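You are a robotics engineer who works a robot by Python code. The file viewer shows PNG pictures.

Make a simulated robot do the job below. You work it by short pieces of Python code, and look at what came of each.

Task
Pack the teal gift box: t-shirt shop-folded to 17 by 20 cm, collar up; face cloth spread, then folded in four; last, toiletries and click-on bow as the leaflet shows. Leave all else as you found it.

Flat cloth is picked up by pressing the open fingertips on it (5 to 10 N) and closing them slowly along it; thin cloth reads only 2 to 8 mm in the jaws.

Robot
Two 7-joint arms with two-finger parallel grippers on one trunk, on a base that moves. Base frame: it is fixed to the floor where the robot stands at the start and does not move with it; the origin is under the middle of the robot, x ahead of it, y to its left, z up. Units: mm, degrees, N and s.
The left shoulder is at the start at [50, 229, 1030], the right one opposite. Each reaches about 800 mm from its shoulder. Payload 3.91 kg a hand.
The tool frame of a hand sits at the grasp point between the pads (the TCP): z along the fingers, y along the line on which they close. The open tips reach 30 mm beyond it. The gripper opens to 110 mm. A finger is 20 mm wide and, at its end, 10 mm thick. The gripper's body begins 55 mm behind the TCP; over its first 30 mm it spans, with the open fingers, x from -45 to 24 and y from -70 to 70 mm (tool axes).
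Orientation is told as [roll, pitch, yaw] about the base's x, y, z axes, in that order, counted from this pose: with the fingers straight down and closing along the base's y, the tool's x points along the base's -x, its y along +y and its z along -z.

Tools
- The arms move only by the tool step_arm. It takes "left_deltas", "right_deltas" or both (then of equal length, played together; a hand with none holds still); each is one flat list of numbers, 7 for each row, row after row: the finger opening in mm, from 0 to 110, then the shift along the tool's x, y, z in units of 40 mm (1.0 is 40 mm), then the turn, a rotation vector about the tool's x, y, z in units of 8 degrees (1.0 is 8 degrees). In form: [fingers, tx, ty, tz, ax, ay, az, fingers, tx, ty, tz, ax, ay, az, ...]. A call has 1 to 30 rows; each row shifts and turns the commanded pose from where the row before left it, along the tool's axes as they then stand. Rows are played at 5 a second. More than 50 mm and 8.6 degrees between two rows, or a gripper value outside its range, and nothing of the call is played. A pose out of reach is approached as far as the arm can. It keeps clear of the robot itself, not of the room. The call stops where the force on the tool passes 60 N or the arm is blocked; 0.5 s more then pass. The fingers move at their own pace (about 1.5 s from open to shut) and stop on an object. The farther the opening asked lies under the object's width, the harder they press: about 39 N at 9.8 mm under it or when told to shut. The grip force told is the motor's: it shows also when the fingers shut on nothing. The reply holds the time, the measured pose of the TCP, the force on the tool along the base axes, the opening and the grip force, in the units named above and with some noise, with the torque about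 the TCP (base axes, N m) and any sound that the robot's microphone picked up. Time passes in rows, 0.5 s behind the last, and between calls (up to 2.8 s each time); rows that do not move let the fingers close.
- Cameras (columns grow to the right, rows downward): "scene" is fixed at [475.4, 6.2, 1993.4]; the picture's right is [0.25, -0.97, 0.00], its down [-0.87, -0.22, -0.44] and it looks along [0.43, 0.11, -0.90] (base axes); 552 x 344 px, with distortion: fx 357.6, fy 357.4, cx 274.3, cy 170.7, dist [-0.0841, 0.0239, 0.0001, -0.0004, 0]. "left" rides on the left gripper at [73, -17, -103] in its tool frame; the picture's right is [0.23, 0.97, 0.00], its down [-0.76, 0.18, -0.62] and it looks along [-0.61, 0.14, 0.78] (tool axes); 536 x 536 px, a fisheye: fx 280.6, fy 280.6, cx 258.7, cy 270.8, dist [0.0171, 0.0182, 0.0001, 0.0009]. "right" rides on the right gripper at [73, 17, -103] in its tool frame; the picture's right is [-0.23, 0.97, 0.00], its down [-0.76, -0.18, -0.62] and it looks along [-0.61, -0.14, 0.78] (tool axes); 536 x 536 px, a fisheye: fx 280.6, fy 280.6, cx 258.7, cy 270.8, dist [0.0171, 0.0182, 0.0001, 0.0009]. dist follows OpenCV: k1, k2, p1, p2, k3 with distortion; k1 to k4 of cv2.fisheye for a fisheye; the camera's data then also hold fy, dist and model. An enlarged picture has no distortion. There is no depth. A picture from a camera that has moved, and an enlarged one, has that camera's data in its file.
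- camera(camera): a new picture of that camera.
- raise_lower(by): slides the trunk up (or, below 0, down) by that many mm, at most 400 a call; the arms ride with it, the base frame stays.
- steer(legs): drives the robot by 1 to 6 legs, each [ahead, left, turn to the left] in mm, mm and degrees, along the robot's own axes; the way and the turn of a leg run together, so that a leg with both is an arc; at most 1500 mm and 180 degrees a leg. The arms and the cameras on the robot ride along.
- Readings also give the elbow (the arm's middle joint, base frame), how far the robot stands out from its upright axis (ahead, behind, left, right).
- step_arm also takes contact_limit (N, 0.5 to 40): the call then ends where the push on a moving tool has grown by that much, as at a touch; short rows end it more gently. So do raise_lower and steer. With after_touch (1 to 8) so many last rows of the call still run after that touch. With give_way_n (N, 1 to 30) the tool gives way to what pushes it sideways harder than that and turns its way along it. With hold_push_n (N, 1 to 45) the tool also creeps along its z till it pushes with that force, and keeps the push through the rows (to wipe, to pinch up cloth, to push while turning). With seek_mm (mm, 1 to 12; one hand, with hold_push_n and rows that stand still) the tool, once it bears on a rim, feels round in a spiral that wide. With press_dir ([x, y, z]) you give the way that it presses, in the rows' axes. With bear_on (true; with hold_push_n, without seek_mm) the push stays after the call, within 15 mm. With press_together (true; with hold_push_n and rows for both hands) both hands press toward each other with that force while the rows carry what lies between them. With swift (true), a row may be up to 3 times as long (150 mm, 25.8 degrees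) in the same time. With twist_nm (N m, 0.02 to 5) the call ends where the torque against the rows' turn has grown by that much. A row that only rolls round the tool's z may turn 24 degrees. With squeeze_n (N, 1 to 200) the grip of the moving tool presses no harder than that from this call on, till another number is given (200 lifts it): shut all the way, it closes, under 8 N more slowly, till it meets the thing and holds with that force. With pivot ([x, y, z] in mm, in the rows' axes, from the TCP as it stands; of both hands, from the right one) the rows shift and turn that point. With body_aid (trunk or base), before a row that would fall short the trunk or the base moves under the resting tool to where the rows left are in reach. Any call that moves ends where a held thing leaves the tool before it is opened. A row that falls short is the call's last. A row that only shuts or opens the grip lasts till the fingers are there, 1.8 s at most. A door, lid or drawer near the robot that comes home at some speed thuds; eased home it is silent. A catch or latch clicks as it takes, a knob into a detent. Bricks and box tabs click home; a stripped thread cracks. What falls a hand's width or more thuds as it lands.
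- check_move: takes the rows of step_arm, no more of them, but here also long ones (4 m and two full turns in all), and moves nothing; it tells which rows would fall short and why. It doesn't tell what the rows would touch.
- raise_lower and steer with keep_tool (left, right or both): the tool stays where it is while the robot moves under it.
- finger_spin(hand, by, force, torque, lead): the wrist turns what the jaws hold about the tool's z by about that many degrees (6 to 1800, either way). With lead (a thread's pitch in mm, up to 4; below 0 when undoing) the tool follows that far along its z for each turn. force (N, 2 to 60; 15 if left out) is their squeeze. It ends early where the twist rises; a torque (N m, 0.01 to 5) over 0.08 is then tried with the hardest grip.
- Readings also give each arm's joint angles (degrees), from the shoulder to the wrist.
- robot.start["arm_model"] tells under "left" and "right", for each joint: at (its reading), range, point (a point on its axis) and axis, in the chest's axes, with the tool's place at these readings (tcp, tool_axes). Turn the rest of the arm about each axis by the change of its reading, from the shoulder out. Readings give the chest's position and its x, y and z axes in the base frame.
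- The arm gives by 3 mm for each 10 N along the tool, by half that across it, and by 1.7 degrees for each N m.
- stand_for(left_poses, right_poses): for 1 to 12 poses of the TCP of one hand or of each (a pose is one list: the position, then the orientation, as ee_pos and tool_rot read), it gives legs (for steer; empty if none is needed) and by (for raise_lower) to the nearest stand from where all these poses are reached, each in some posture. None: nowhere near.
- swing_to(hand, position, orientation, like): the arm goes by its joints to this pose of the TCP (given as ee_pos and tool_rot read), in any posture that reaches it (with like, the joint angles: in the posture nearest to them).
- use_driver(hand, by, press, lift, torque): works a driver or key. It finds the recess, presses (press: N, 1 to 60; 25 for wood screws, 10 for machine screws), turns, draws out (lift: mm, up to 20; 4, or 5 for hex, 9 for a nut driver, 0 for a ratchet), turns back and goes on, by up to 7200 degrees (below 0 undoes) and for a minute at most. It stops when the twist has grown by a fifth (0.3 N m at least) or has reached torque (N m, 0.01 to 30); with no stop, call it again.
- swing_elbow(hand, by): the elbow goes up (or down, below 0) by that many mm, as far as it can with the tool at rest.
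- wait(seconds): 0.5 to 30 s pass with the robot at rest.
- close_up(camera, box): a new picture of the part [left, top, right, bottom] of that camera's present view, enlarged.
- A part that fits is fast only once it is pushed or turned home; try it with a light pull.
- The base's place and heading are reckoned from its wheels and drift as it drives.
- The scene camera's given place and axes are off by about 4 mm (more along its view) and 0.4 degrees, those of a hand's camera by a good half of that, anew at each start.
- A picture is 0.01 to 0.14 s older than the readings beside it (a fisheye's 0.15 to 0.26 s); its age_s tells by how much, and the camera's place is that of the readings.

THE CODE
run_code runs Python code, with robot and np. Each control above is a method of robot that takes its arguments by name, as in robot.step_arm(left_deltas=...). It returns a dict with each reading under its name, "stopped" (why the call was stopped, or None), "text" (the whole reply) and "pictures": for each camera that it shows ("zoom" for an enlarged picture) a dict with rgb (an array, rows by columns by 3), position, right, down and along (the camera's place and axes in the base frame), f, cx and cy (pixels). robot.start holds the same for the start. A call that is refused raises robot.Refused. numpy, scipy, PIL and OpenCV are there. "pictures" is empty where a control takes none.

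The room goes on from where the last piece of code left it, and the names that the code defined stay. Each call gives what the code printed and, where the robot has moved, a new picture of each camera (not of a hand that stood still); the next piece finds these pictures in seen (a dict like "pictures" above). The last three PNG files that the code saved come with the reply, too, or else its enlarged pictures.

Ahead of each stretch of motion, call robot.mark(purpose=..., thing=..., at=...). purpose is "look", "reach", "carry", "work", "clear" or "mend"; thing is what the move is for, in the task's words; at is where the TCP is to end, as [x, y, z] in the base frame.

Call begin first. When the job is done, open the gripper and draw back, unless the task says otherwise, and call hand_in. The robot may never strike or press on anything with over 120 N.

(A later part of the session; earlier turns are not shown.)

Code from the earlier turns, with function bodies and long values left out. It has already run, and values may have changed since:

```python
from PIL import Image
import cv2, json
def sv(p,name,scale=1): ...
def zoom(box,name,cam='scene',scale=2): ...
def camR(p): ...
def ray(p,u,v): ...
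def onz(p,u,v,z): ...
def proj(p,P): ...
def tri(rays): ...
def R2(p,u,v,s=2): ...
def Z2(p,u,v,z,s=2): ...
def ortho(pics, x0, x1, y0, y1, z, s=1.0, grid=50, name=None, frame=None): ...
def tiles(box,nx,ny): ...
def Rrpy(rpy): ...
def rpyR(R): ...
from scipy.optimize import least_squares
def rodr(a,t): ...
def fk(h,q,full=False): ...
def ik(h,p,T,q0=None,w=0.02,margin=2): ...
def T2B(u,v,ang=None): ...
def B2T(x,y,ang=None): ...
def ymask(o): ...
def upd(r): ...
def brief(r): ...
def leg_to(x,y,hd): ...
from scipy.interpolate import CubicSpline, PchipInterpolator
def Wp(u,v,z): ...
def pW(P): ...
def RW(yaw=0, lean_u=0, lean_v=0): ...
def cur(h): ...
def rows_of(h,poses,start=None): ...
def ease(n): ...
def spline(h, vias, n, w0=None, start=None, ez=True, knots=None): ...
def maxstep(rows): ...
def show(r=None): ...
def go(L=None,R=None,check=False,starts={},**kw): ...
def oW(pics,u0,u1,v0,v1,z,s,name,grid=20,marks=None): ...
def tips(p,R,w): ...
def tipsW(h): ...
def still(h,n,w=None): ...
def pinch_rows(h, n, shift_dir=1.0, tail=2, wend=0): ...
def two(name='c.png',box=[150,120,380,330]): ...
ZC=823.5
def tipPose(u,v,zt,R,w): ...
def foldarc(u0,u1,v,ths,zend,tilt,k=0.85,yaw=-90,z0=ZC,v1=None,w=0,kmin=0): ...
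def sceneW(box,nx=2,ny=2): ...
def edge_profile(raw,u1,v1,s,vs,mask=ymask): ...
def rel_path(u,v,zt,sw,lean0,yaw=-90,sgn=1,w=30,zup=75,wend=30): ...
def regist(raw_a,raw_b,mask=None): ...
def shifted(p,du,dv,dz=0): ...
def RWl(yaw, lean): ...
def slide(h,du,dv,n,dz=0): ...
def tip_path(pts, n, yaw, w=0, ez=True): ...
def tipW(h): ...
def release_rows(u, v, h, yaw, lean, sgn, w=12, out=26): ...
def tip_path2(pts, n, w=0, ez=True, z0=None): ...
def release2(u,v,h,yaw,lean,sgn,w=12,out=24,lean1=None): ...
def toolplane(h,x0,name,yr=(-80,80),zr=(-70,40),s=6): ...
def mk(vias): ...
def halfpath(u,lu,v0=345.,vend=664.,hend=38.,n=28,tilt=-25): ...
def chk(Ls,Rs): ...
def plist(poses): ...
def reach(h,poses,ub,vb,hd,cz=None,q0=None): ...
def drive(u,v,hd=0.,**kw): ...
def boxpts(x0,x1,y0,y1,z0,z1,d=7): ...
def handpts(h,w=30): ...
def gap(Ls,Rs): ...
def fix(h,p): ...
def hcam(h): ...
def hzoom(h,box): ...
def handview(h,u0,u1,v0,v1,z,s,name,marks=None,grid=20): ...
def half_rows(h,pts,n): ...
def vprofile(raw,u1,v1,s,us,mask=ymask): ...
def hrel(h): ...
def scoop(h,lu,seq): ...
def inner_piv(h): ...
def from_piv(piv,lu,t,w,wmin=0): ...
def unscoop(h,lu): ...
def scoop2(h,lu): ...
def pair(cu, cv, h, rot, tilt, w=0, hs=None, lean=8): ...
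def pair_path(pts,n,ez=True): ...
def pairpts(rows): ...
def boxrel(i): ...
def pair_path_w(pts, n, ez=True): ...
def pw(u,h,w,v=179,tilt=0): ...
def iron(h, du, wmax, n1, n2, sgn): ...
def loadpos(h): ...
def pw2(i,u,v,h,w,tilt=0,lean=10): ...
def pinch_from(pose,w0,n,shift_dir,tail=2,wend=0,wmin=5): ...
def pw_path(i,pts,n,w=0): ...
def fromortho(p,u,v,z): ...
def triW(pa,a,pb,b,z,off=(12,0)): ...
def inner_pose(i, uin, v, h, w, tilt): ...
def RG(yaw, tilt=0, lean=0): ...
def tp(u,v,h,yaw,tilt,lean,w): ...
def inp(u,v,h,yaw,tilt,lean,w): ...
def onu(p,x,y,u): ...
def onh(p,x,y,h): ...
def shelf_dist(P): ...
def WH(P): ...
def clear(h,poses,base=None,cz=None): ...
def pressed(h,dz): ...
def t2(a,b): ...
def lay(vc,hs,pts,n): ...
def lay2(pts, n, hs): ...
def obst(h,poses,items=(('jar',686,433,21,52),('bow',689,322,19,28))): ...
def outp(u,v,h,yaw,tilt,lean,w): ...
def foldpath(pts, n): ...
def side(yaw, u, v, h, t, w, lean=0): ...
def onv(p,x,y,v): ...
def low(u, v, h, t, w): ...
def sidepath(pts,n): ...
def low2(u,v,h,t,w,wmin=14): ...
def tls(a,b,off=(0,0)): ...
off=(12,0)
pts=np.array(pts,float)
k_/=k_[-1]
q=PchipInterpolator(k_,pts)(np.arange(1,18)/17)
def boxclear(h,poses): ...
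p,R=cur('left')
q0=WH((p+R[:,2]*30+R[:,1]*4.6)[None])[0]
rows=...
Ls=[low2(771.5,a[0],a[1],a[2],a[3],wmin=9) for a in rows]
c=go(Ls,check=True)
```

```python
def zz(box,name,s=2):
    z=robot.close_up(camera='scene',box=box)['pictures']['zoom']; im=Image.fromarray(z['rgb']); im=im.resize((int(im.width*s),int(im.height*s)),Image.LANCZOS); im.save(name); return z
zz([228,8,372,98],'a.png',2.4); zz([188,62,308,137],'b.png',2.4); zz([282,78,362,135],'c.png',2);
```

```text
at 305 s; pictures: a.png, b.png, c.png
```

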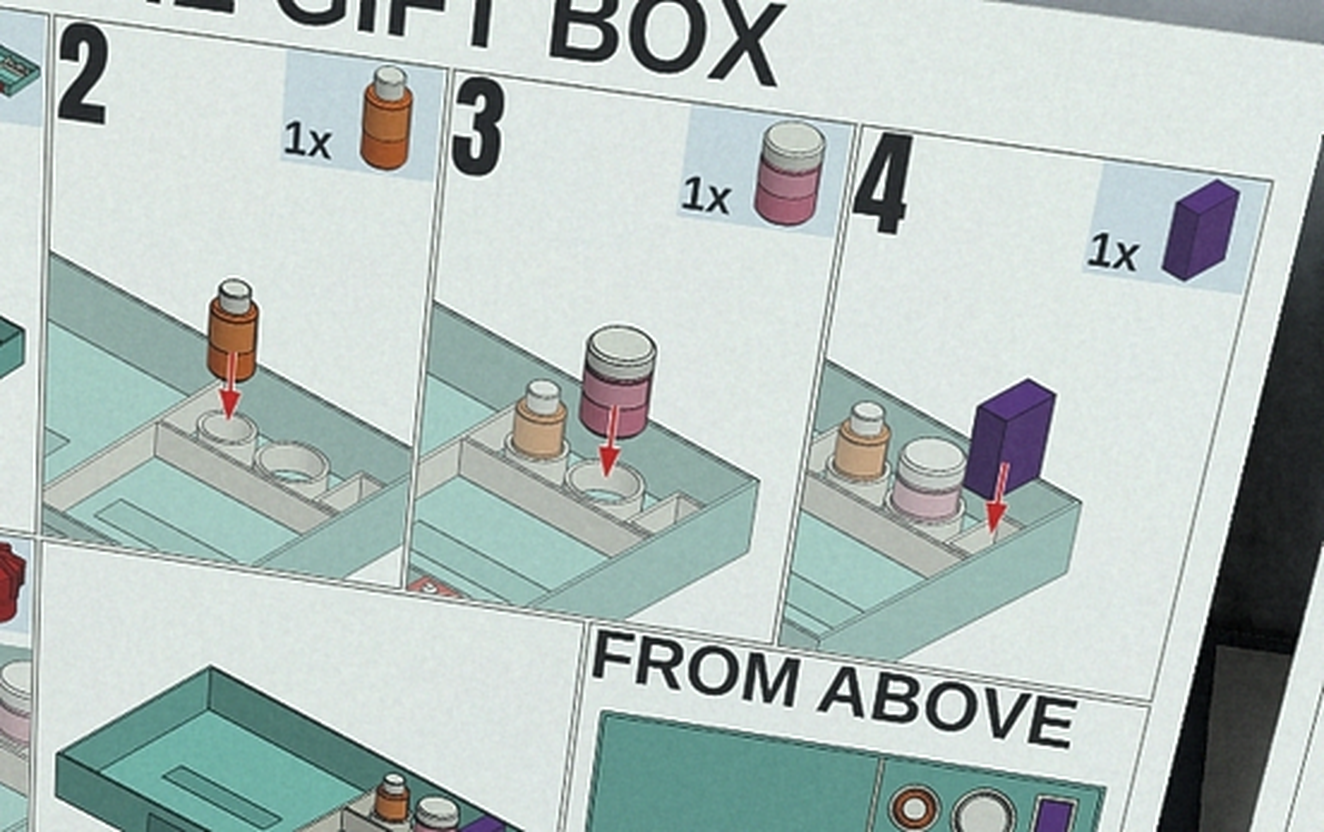

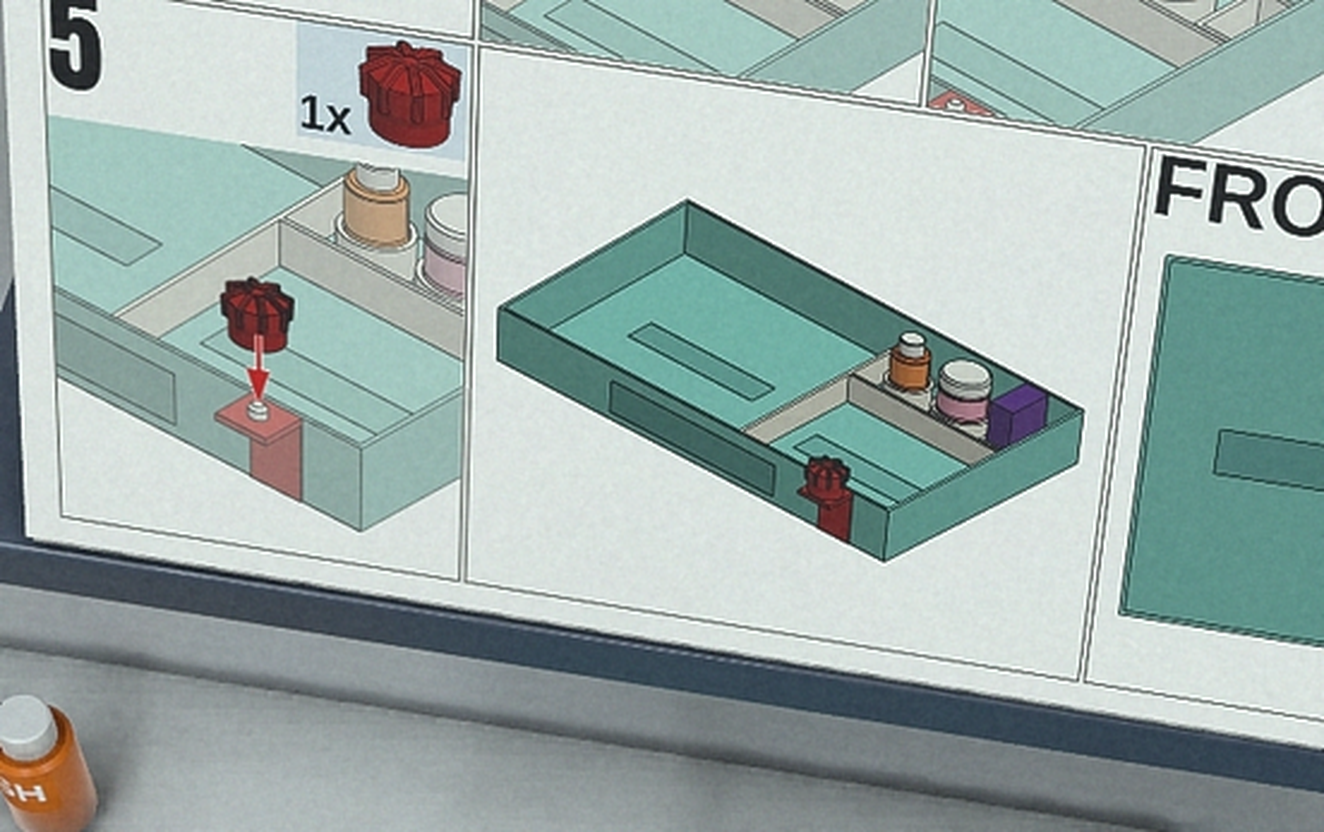

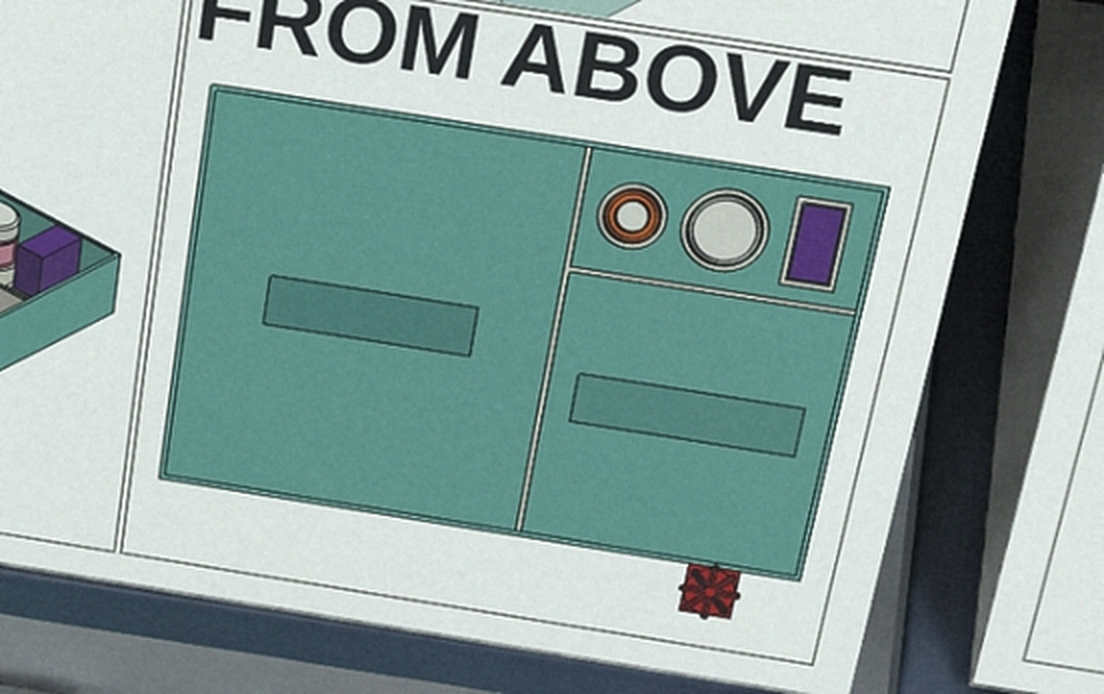

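```python
robot.mark(purpose='reach',thing='orange wash bottle',at=[float(x) for x in Wp(1112,425,ZC+62)])
Ls=spline('left',[tp(815,130,95,0,-2,-6,46),tp(950,340,100,0,0,-15,48),tp(1092,425,88,0,0,-19,48)],15)
print(clear('left',Ls),boxclear('left',Ls)); c=go(Ls,check=True)
if 'every row' in c['text'] and min(clear('left',Ls)[1])>20:
    r=go(Ls); print(tipW('left'))
    zl=hzoom('left',[170,70,400,300]); k=zl['rgb'].shape[1]/900; sv(np.array(Image.fromarray(zl['rgb']).resize((900,900),Image.LANCZOS)),'c.png')
    a,pl=handview('left',1060,1180,380,550,ZC-2.5,6,'l.png',grid=10)
    T=tiles([245,185,335,285],2,2); oW(T,660,960,-120,120,ZC+12,4,'s.png')
```

```text
(np.float64(0.0), [159, 157, 151, 142, 129, 114, 98, 79, 59, 40, 29, 31, 43, 53, 60]) [ 43  80 107  44  74]
{'left_deltas': array([46.6,  2.1])}
every row is in reach
t=308.9 stopped=None
  left W [1081.7  424.2  940.4] rpyW [  0.  -19.3  -0.2] F [0.6, -0.2, 0.1] w 47.2 gf 0.0 elbW [ 732.1  495.3 1174.2] q [ 104.   39. -119.   62.  103.  -60.   20.]
  right W [ 808.7 -248.3  992.3] rpyW [ -0.2   0.3 -90. ] F [-0.2, -0.4, 0.3] w 30.4 gf 0.1 elbW [ 583.1 -441.1 1135. ] q [ 98.  76. -86. 119. -83.  99. -46.]
  >> left joints allow a turn about the tool's z of: [190.0, -160.0]
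[1091.6  424.2   88.6]
at 309 s; pictures: scene, left, c.png, l.png, s.png
```

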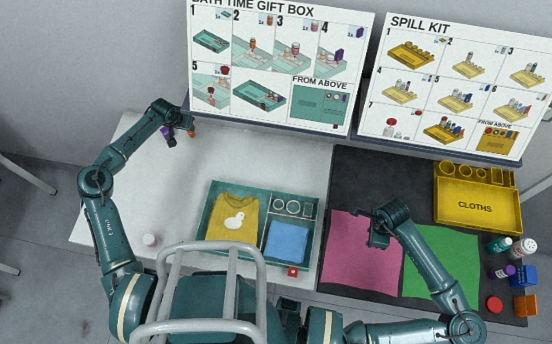

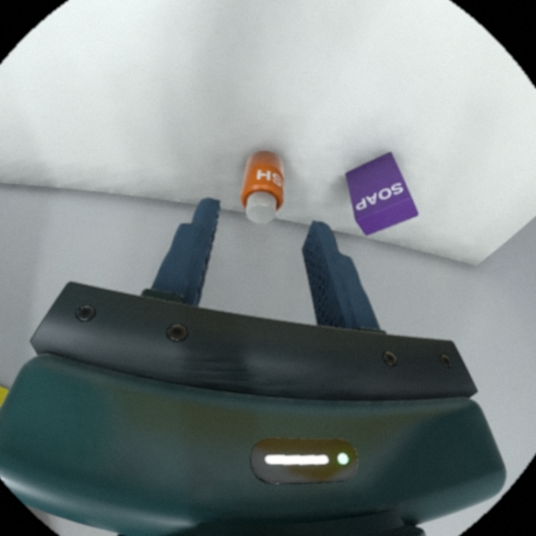

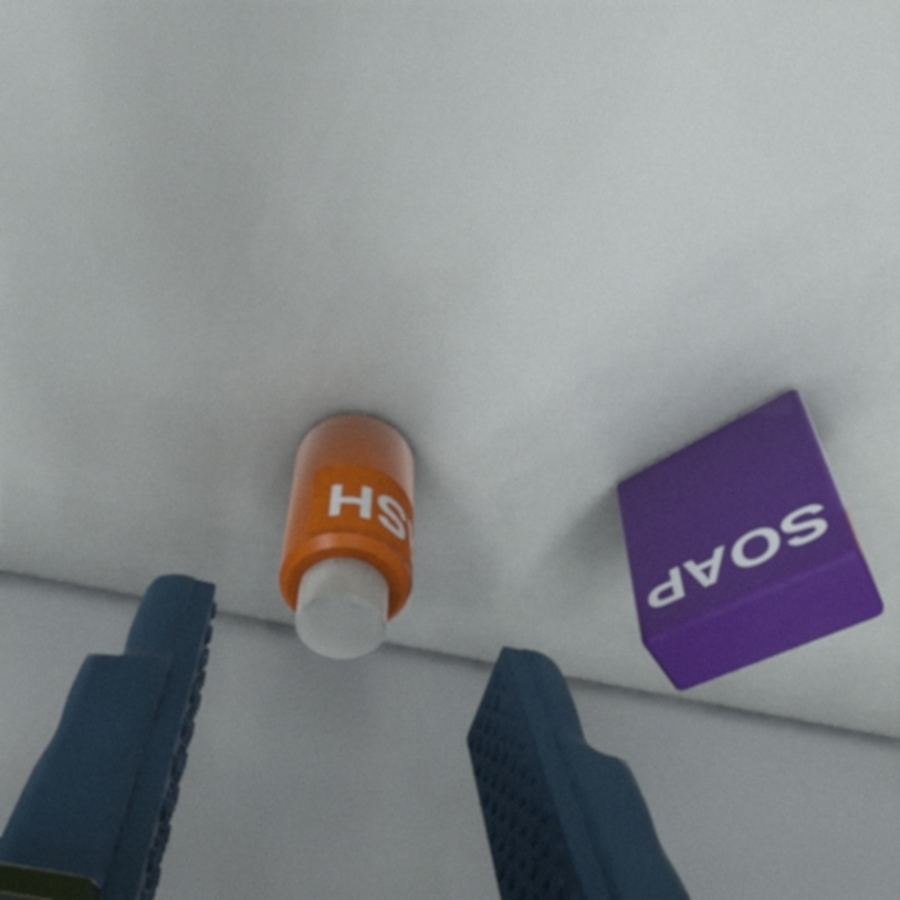

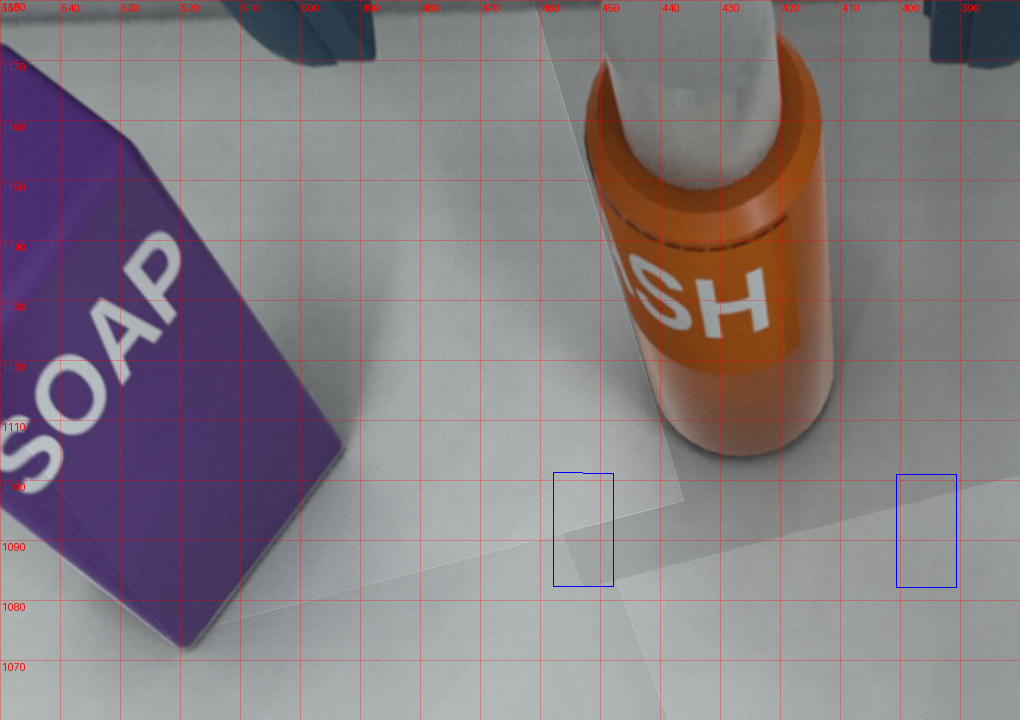

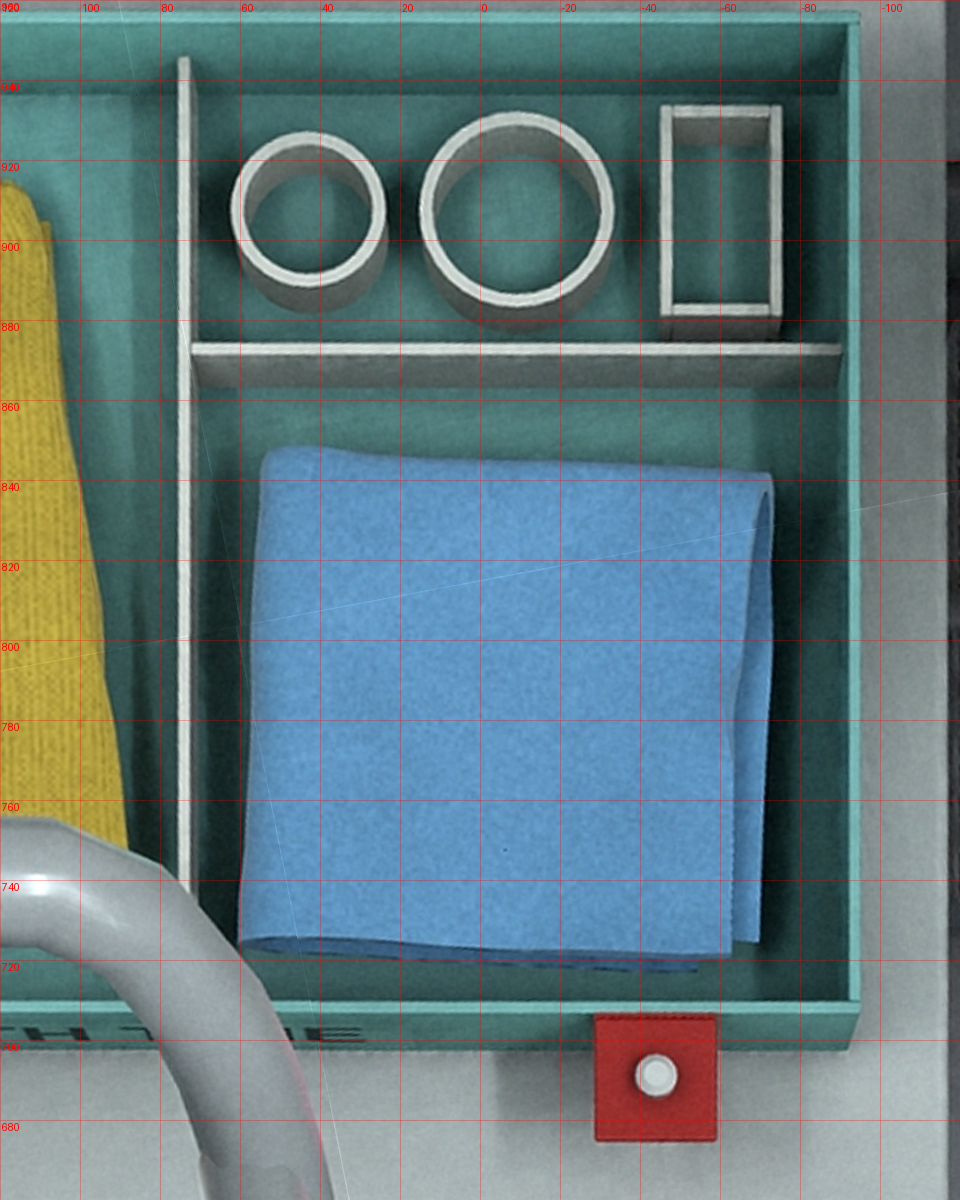

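```python
print('cam',WH(zl['position'][None]))
print('body top',onu(zl,345*k,552*k,1104),'chamfer?',onu(zl,347*k,535*k,1104),'cap bottom',onu(zl,343*k,558*k,1110),'cap top near',onu(zl,341*k,597*k,1110),'cap top far',onu(zl,338*k,659*k,1128))
for hh in (55,58,61): print(hh,'cap L/R',onh(zl,295*k,622*k,hh),onh(zl,387*k,628*k,hh),onh(zl,341*k,597*k,hh),onh(zl,338*k,659*k,hh))
print('soap base',onh(zl,618*k,484*k,-2.5),onh(zl,795*k,390*k,-2.5))
for hh in (48,52,56): print(hh,[onh(zl,x*k,y*k,hh)[:2] for x,y in((643,640),(861,549),(884,611),(680,690))])
```

```text
cam [[980.2 405.7 190.3]]
body top [1104.   424.    47.1] chamfer? [1104.   424.    41.6] cap bottom [1110.   424.6   42.2] cap top near [1110.   425.    54.3] cap top far [1128.   428.4   55.5]
55 cap L/R [1119.5  416.6   55. ] [1115.5  436.8   55. ] [1109.3  424.9   55. ] [1128.6  428.5   55. ]
58 cap L/R [1116.5  416.4   58. ] [1112.5  436.1   58. ] [1106.5  424.4   58. ] [1125.3  428.    58. ]
61 cap L/R [1113.4  416.1   61. ] [1109.5  435.4   61. ] [1103.6  424.    61. ] [1122.   427.5   61. ]
soap base [1105.6  493.4   -2.5] [1072.2  519.6   -2.5]
48 [array([1109.4,  495.9]), array([1073.9,  523.4]), array([1086.9,  539.6]), array([1122.5,  513. ])]
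52 [array([1105.7,  493.3]), array([1071.3,  520.1]), array([1083.9,  535.8]), array([1118.5,  510. ])]
56 [array([1102.1,  490.8]), array([1068.7,  516.8]), array([1080.9,  532.1]), array([1114.5,  507. ])]
at 309 s; pictures: none, as the robot has not moved
```

```python
Ls=spline('left',[tp(1108,426.3,62,0,0,-19,46),tp(1121.3,426.3,26.5,0,0,-19,44)],7)
print(clear('left',Ls)); c=go(Ls,check=True)
if 'every row' in c['text']:
    r=go(Ls)
    zl=hzoom('left',[170,100,370,300]); a=np.array(Image.fromarray(zl['rgb']).resize((700,700),Image.LANCZOS))
    if abs(r['left_ft_force'][2])<3:
        r=go(still('left',2,0),squeeze_n=20)
    zl=hzoom('left',[170,100,370,300]); k=zl['rgb'].shape[1]/700; sv(np.hstack([a,np.array(Image.fromarray(zl['rgb']).resize((700,700),Image.LANCZOS))]),'c.png')
    print(tipW('left'))
```

```text
(np.float64(0.0), [62, 68, 75, 82, 88, 92, 95])
{'left_deltas': array([12.9,  0.2])}
every row is in reach
t=310.7 stopped=None
  left W [1111.2  426.   878.8] rpyW [ -0.1 -19.    0.3] F [0.0, 0.3, 0.2] w 43.9 gf 0.1 elbW [ 759.   461.5 1128.1] q [  93.   32. -115.   46.  105.  -57.   12.]
  right W [ 808.7 -248.4  992.3] rpyW [ -0.2   0.3 -90. ] F [0.3, -0.8, 0.1] w 30.4 gf 0.0 elbW [ 583.1 -441.1 1135. ] q [ 98.  76. -86. 119. -83.  99. -46.]
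  >> left joints allow a turn about the tool's z of: [180.0, -160.0]
t=312.1 stopped=None
  left W [1111.2  426.2  878.9] rpyW [  0.  -19.    0.3] F [0.3, 0.4, -0.1] w 28.7 gf 18.2 elbW [ 759.   461.5 1128.1] q [  93.   32. -115.   46.  105.  -57.   12.]
  right W [ 808.8 -248.3  992.3] rpyW [ -0.2   0.3 -90. ] F [0.0, -0.7, 0.1] w 30.4 gf 0.1 elbW [ 583.1 -441.1 1135. ] q [ 98.  76. -86. 119. -83.  99. -46.]
  >> left joints allow a turn about the tool's z of: [180.0, -160.0]
[1121.   426.3   27. ]
at 312 s; pictures: scene, left, c.png
```

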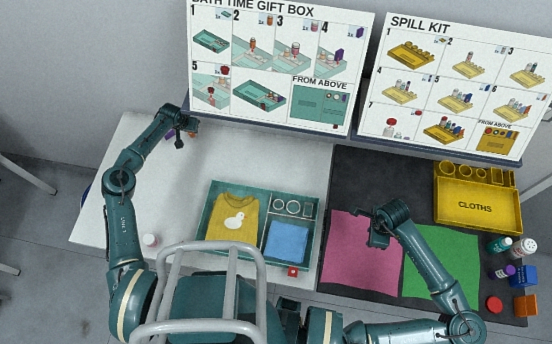

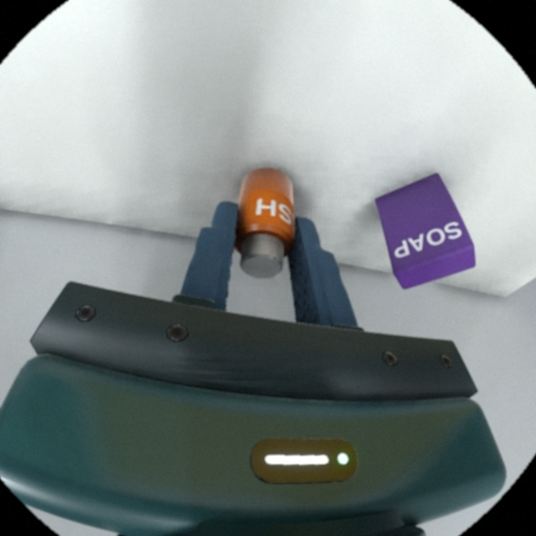

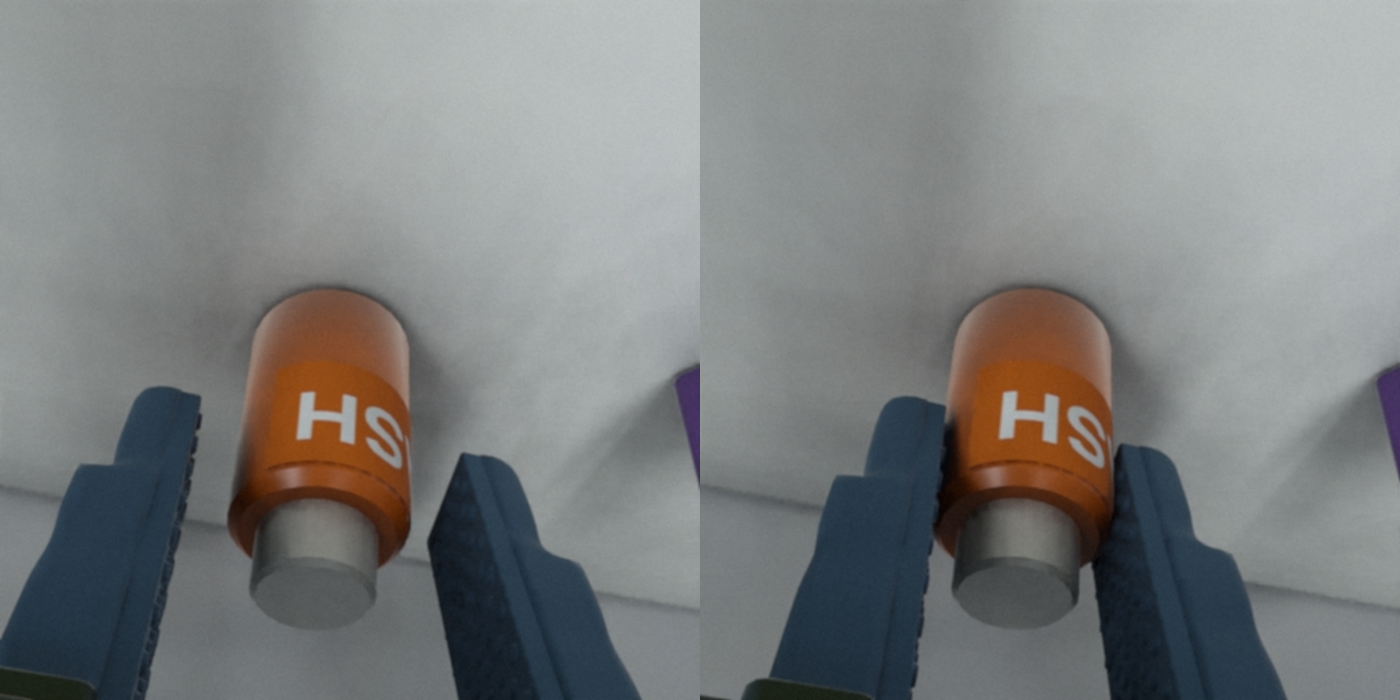

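```python
def rim_fit(p,c0,r0,hz,a0,a1,sign,span=3.0,n=60,fixr=None,chan=None):
    # edge search along radii of a horizontal circle; angles in deg (0=+u, 90=+v); sign>0: brighter outward
    img=p['rgb'].astype(np.float32); g=img.mean(2) if chan is None else img@np.array(chan,np.float32); g=cv2.GaussianBlur(g,(0,0),1.0)
    pts=[]; rr=np.arange(r0-span,r0+span,0.05)
    for a in np.radians(np.linspace(a0,a1,n)):
        P=np.array([Wp(c0[0]+r*np.cos(a),c0[1]+r*np.sin(a),ZC+hz) for r in rr]); uv=proj(p,P).astype(np.float32)
        val=cv2.remap(g,uv[None,:,0],uv[None,:,1],cv2.INTER_LINEAR)[0]; d=np.convolve(np.gradient(val)*sign,np.ones(7)/7,'same'); i=np.argmax(d[4:-4])+4
        pts.append([c0[0]+rr[i]*np.cos(a),c0[1]+rr[i]*np.sin(a)])
    pts=np.array(pts)
    f=lambda x:np.hypot(pts[:,0]-x[0],pts[:,1]-x[1])-(x[2] if fixr is None else fixr)
    s=least_squares(f,[c0[0],c0[1],r0],loss='soft_l1',f_scale=0.2); return np.round(s.x,2),round(float(np.median(np.abs(f(s.x)))),2)
print('foot',rim_fit(zl,(1119,426.3),15,-2.5,115,255,-1,chan=[1,0,-1]),rim_fit(zl,(1119,426.3),15,-2.5,115,255,-1,chan=[1,0,-1],fixr=15))
print('soap base',[onh(hcam('left'),x,y,-2.5) for x,y in((376,199),(438,173))])
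TIP0=tipW('left').copy()
robot.mark(purpose='carry',thing='orange wash bottle, to the small ring',at=[float(x) for x in Wp(882,42,ZC+58)])
Ls=spline('left',[tp(1108,426,62,0,0,-19,0),tp(1040,410,86,0,0,-19,0),tp(915,250,98,0,0,-19,0),tp(890,85,92,0,0,-19,0),tp(891,43,80,0,0,-19,0)],19)
print(clear('left',Ls)); c=go(Ls,check=True)
if 'every row' in c['text'] and min(clear('left',Ls)[1])>20:
    r=go(Ls); print(tipW('left'))
    zl=hzoom('left',[150,60,380,290]); k=zl['rgb'].shape[1]/900; sv(np.array(Image.fromarray(zl['rgb']).resize((900,900),Image.LANCZOS)),'c.png'); Z1=zl
    oW([zl],840,940,-90,90,ZC+19,6,'l.png',grid=10);
```

```text
foot (array([1120.4,  427. ,   15.7]), 0.04) (array([1119.5,  426.9,   15. ]), 0.1)
soap base [array([1106. ,  494.5,   -2.5]), array([1072. ,  520.4,   -2.5])]
(np.float64(0.0), [88, 80, 71, 61, 50, 43, 41, 51, 69, 86, 96, 102, 108, 113, 117, 120, 122, 123, 124])
{'left_deltas': array([40.3,  0.1])}
every row is in reach
t=316.5 stopped=None
  left W [881.3  43.4 932.2] rpyW [ -0.  -19.1  -0.1] F [0.6, 0.1, 0.0] w 28.7 gf 18.5 elbW [ 778.8  319.  1225. ] q [ 111.    4. -113.   99.   88.  -67.   94.]
  right W [ 808.8 -248.3  992.2] rpyW [ -0.2   0.3 -90. ] F [0.6, -0.9, -0.1] w 30.4 gf 0.1 elbW [ 583.1 -441.1 1135. ] q [ 98.  76. -86. 119. -83.  98. -46.]
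  >> left joints allow a turn about the tool's z of: [260.0, -80.0]
[891.2  43.4  80.4]
at 317 s; pictures: scene, left, c.png, l.png
```

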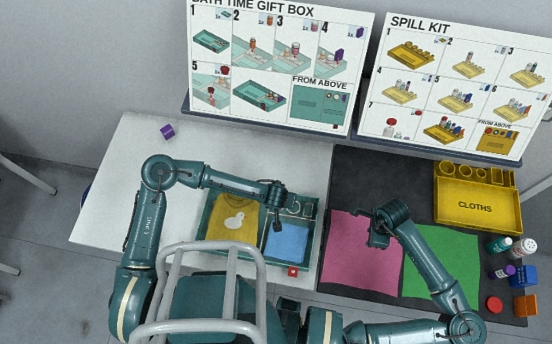

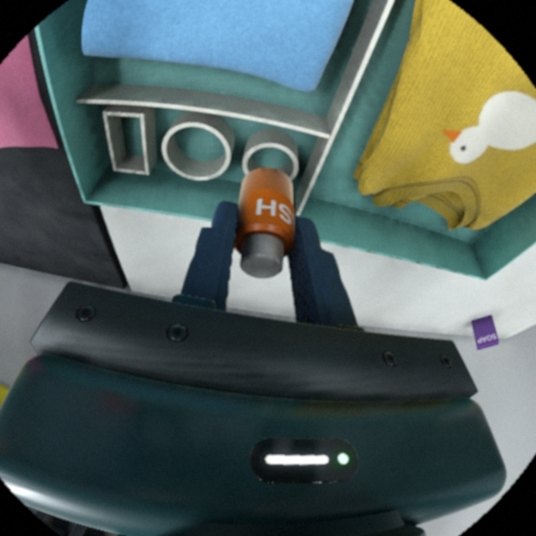

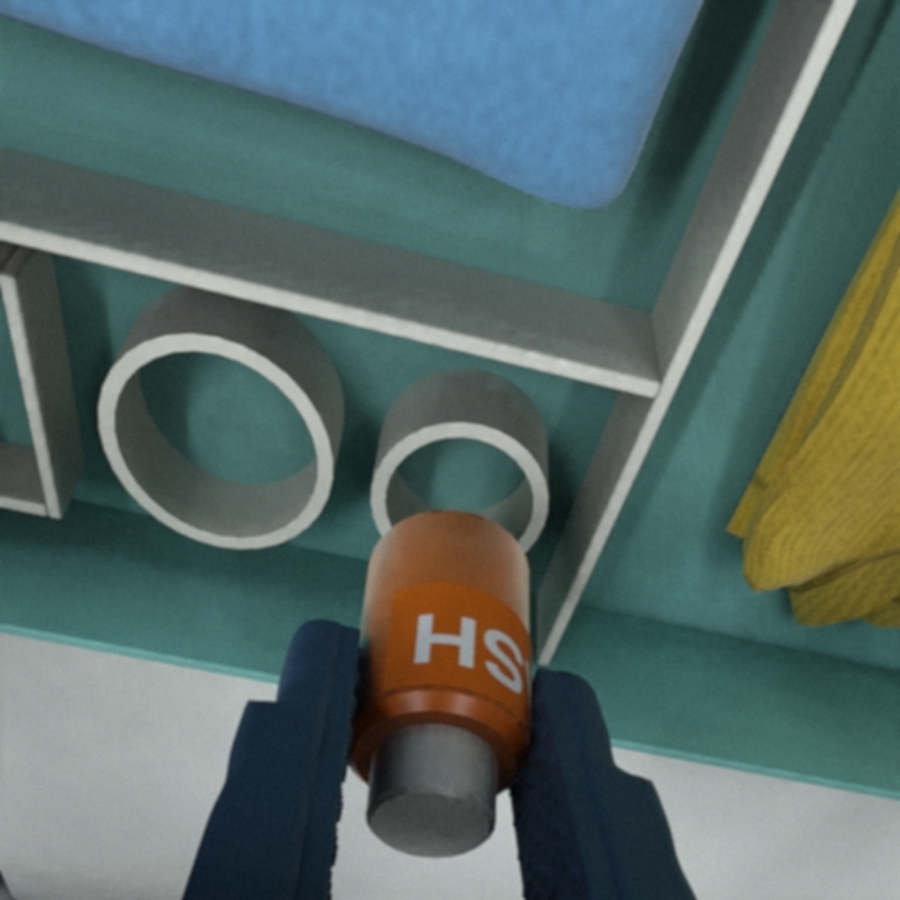

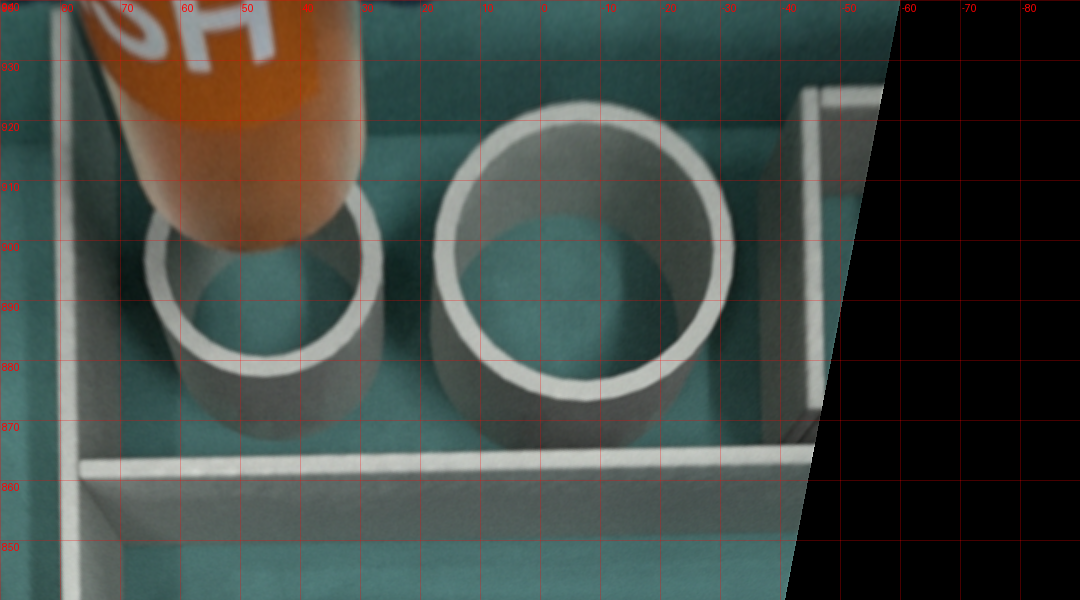

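```python
def ringfit(p,c,hz,rin,rout,a0=100,a1=260):
    a,e1=rim_fit(p,c,rin,hz,a0,a1,1,span=2.0); b,e2=rim_fit(p,c,rout,hz,a0,a1,-1,span=2.0); return a,b
for hz in (22,24):
    f=(182-hz)/163; print(hz,'small',ringfit(Z1,(779.8+117.5*f,24.9+21.1*f),hz,16.3*f,19.8*f,80,290),'big',ringfit(Z1,(779.8+118.5*f,24.9-32.2*f),hz,21.6*f,25*f,0,355))
Ls=spline('left',[tp(897,45,66,0,0,-19,0),tp(897.5,45.2,56,0,0,-19,0)],5)
r=go(Ls+Ls[-1:]); print(tipW('left'))
zl=hzoom('left',[150,60,380,290]); k=zl['rgb'].shape[1]/900; Z2=zl
for hz in (20,22,24,26):
    f1=(182-hz)/163; c=(779.8+118.5*f1,24.9-32.2*f1); print(hz,'big view1',ringfit(Z1,c,hz,21.6*f1,25*f1,0,355),'view2',ringfit(Z2,(894.5,-6.3),hz,21,24.3,0,355))
z=robot.close_up(camera='left',box=[215,125,325,235])['pictures']['zoom']['rgb']; sv(np.array(Image.fromarray(z).resize((900,900),Image.LANCZOS)),'c.png')
```

```text
22 small (array([894.9,  45.7,  16.1]), array([894.9,  45.7,  19.5])) big (array([895.9,  -6.7,  21.1]), array([896. ,  -6.7,  24.5]))
24 small (array([893.4,  45.4,  15.9]), array([893.5,  45.5,  19.2])) big (array([894.5,  -6.3,  20.9]), array([894.5,  -6.3,  24.1]))
t=317.8 stopped=None
  left W [887.9  44.9 908.3] rpyW [  0.  -19.   -0.1] F [0.5, 0.1, -0.3] w 28.7 gf 19.3 elbW [ 784.7  316.6 1209.9] q [ 108.    4. -115.   97.   86.  -65.   94.]
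  right W [ 808.8 -248.4  992.2] rpyW [ -0.2   0.3 -90. ] F [0.1, -0.6, 0.4] w 30.4 gf 0.0 elbW [ 583.1 -441.1 1135. ] q [ 98.  76. -86. 119. -83.  98. -46.]
  >> left joints allow a turn about the tool's z of: [260.0, -80.0]
[897.6  44.8  56.4]
20 big view1 (array([897.3,  -7.1,  21.4]), array([897.4,  -7.1,  24.8])) view2 (array([895.6,  -6.6,  21.2]), array([895.6,  -6.6,  24.5]))
22 big view1 (array([895.9,  -6.7,  21.1]), array([896. ,  -6.7,  24.5])) view2 (array([894. ,  -6.2,  20.9]), array([894.1,  -6.2,  24.1]))
24 big view1 (array([894.5,  -6.3,  20.9]), array([894.5,  -6.3,  24.1])) view2 (array([892.7,  -5.8,  20.7]), array([892.8,  -5.8,  23.9]))
26 big view1 (array([893. ,  -5.9,  20.6]), array([893.1,  -6. ,  23.9])) view2 (array([894.4,  -6.3,  21.9]), array([892.7,  -5.8,  24.2]))
at 318 s; pictures: scene, left, c.png
```

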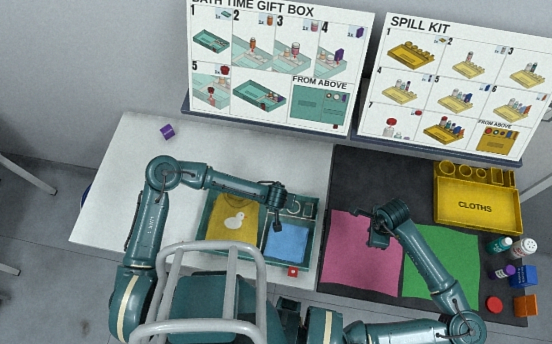

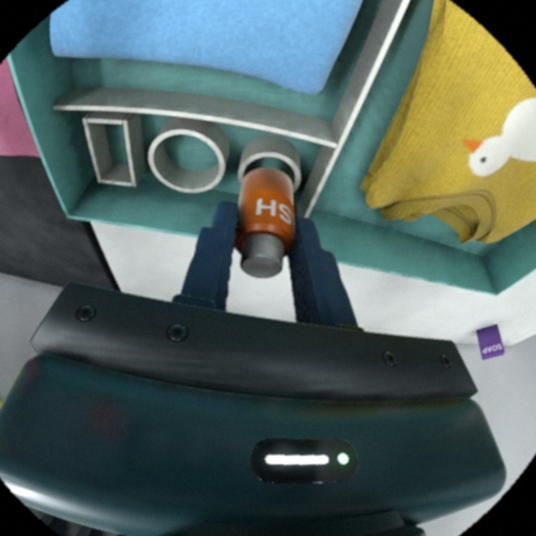

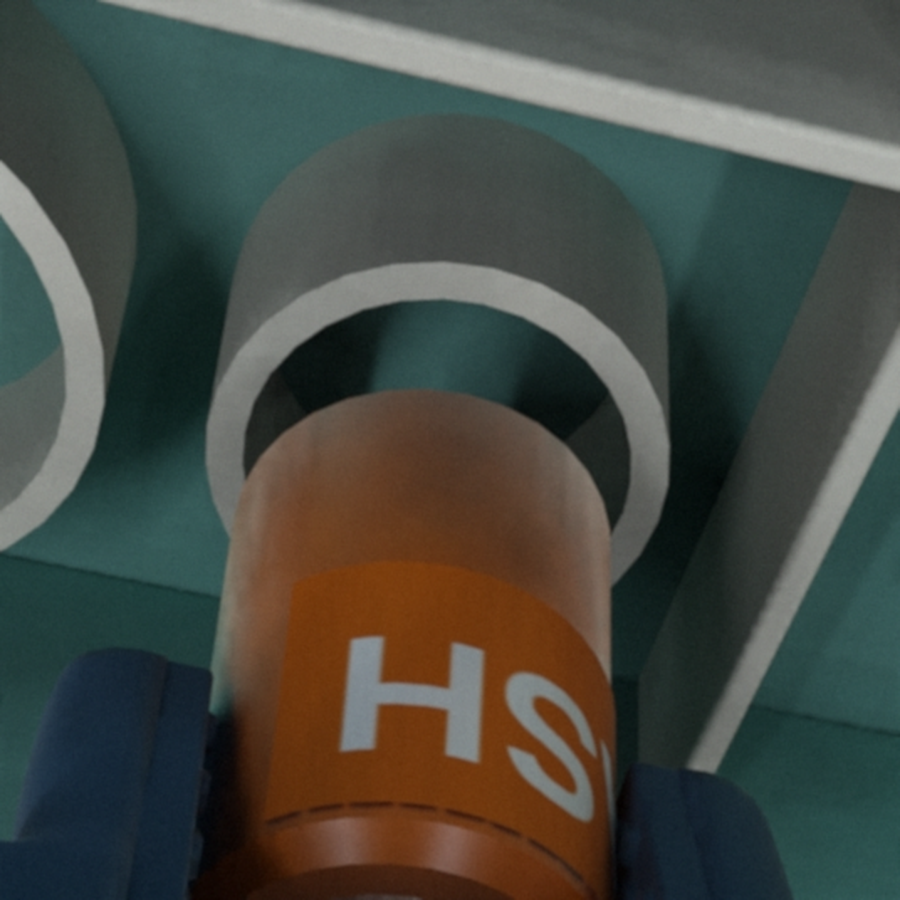

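```python
print(ringfit(Z2,(893,46),22,16,19.3,95,280), rim_fit(Z2,(893.3,45),15.2,31,125,235,-1,chan=[1,-1,0]),WH(Z2['position'][None]))
Ls=[tp(898.3,45.8,h,0,0,-19,0) for h in (52,48,44,40,36,32,28,25)]
r=go(Ls,contact_limit=3); print(tipW('left'),r['left_moment'])
z=robot.close_up(camera='left',box=[205,125,335,255])['pictures']['zoom']['rgb']; sv(np.array(Image.fromarray(z).resize((900,900),Image.LANCZOS)),'c.png')
```

```text
(array([893. ,  45.6,  15.9]), array([893.1,  45.5,  19.3])) (array([894. ,  45.1,  15.6]), 0.09) [[786.7  26.1 158.9]]
t=320.0 stopped=stopped in row 8 (left hand): the force on the tool changed by as much as was asked; the commanded pose now lies on the row's line, as far along as the tool got
  left W [888.1  46.  882.7] rpyW [  0.1 -19.    0.4] F [-0.2, 0.2, 0.8] w 28.7 gf 18.4 elbW [ 787.5  310.6 1197.1] q [ 106.    3. -118.   96.   83.  -63.   96.]
  right W [ 808.7 -248.3  992.3] rpyW [ -0.2   0.3 -90. ] F [0.2, -0.5, 0.3] w 30.4 gf 0.0 elbW [ 583.1 -441.1 1133.9] q [ 98.  76. -86. 119. -82.  99. -46.]
  >> left joints allow a turn about the tool's z of: [260.0, -80.0] | stopped in row 8 (left hand): the force on the tool changed by as much as was asked; the commanded pose now lies on the row's line, as far along as the tool got
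[897.9  46.1  30.8] [-0.01, 0.01, -0.01]
at 320 s; pictures: scene, left, c.png
```

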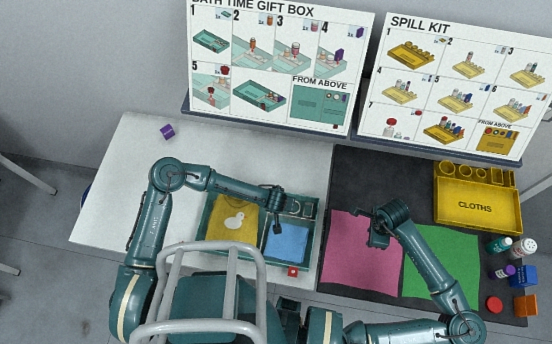

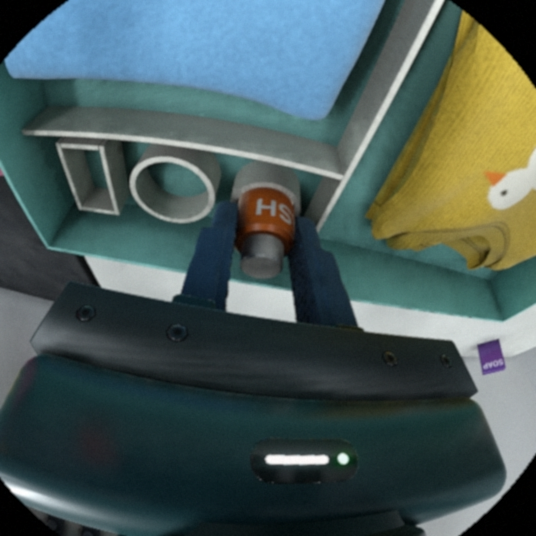

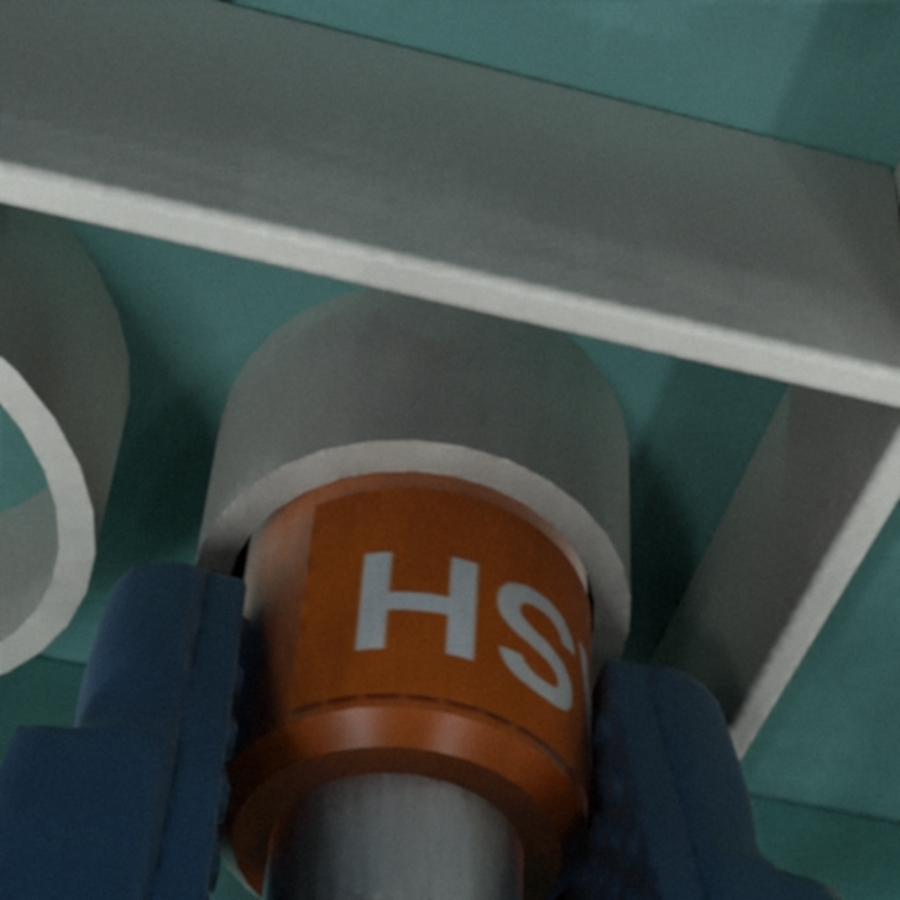

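```python
robot.mark(purpose='clear',thing='orange wash bottle',at=[float(x) for x in Wp(880,46,ZC+105)])
L0=[tp(897.9,46,31.2,0,0,-19,35)]*2+spline('left',[tp(893,46,48,0,0,-19,36),tp(884,46,76,0,0,-18,40)],4,start=tp(897.9,46,31.2,0,0,-19,35)[:2],w0=35,ez=False)
L1=spline('left',[tp(840,110,100,0,0,-12,50),tp(740,310,100,0,0,-4,58),tp(690,433,78,0,0,0,58)],14,start=L0[-1][:2],w0=40)
L2=spline('left',[tp(686,433,28,0,0,0,56)],4,start=L1[-1][:2],w0=58)
e,Q=reach('left',L0+L1+L2,438.3,86.5,0.4); print(e,np.round(Q[[-5,-1]]))
c=go(L0+L1+L2,check=True)
if 'every row' in c['text']:
    r=go(L0)
    robot.mark(purpose='reach',thing='pink cream jar',at=[float(x) for x in Wp(686,433,ZC+58)])
    L1=spline('left',[tp(840,110,100,0,0,-12,50),tp(740,310,100,0,0,-4,58),tp(690,433,78,0,0,0,58)],14)
    r=go(L1); print(tipW('left'))
    zl=hzoom('left',[170,70,400,300]); k=zl['rgb'].shape[1]/900; sv(np.array(Image.fromarray(zl['rgb']).resize((900,900),Image.LANCZOS)),'c.png')
    oW([zl],640,740,380,490,ZC+1,7,'l.png',grid=10,marks=tipsW('left'))
    zz([255,185,335,235],'z.png')
```

```text
13.786116524298748 [[ 150.  104. -144.  141.   87. -103.   43.]
 [ 136.  104. -144.  141.   78.  -92.   41.]]
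{'left_deltas': array([41.5,  2.1])}
every row is in reach
t=321.5 stopped=None
  left W [874.9  46.8 928. ] rpyW [ -0.3 -17.9  -0.1] F [0.2, -0.4, 0.1] w 40.3 gf 0.1 elbW [ 780.2  325.  1219.9] q [ 110.    5. -113.  100.   88.  -67.   94.]
  right W [ 808.7 -248.2  992.3] rpyW [ -0.2   0.3 -90. ] F [0.1, -0.2, 0.0] w 30.4 gf 0.1 elbW [ 583.1 -441.1 1133.9] q [ 98.  76. -86. 119. -82.  99. -46.]
  >> left joints allow a turn about the tool's z of: [260.0, -80.0]
t=324.6 stopped=None
  left W [690.  433.  932.3] rpyW [0.1 0.  0.1] F [0.3, -0.2, 0.2] w 58.1 gf 0.0 elbW [ 457.3  620.1 1087.1] q [ 126.  101. -123.  142.   88.  -97.   43.]
  right W [ 808.8 -248.4  992.3] rpyW [ -0.2   0.3 -90. ] F [0.4, -0.4, -0.1] w 30.4 gf 0.0 elbW [ 583.1 -441.1 1133.9] q [ 98.  76. -86. 119. -82.  99. -46.]
  >> left joints allow a turn about the tool's z of: [210.0, -130.0]
[690.  433.   78.8]
at 325 s; pictures: scene, left, c.png, l.png, z.png
```

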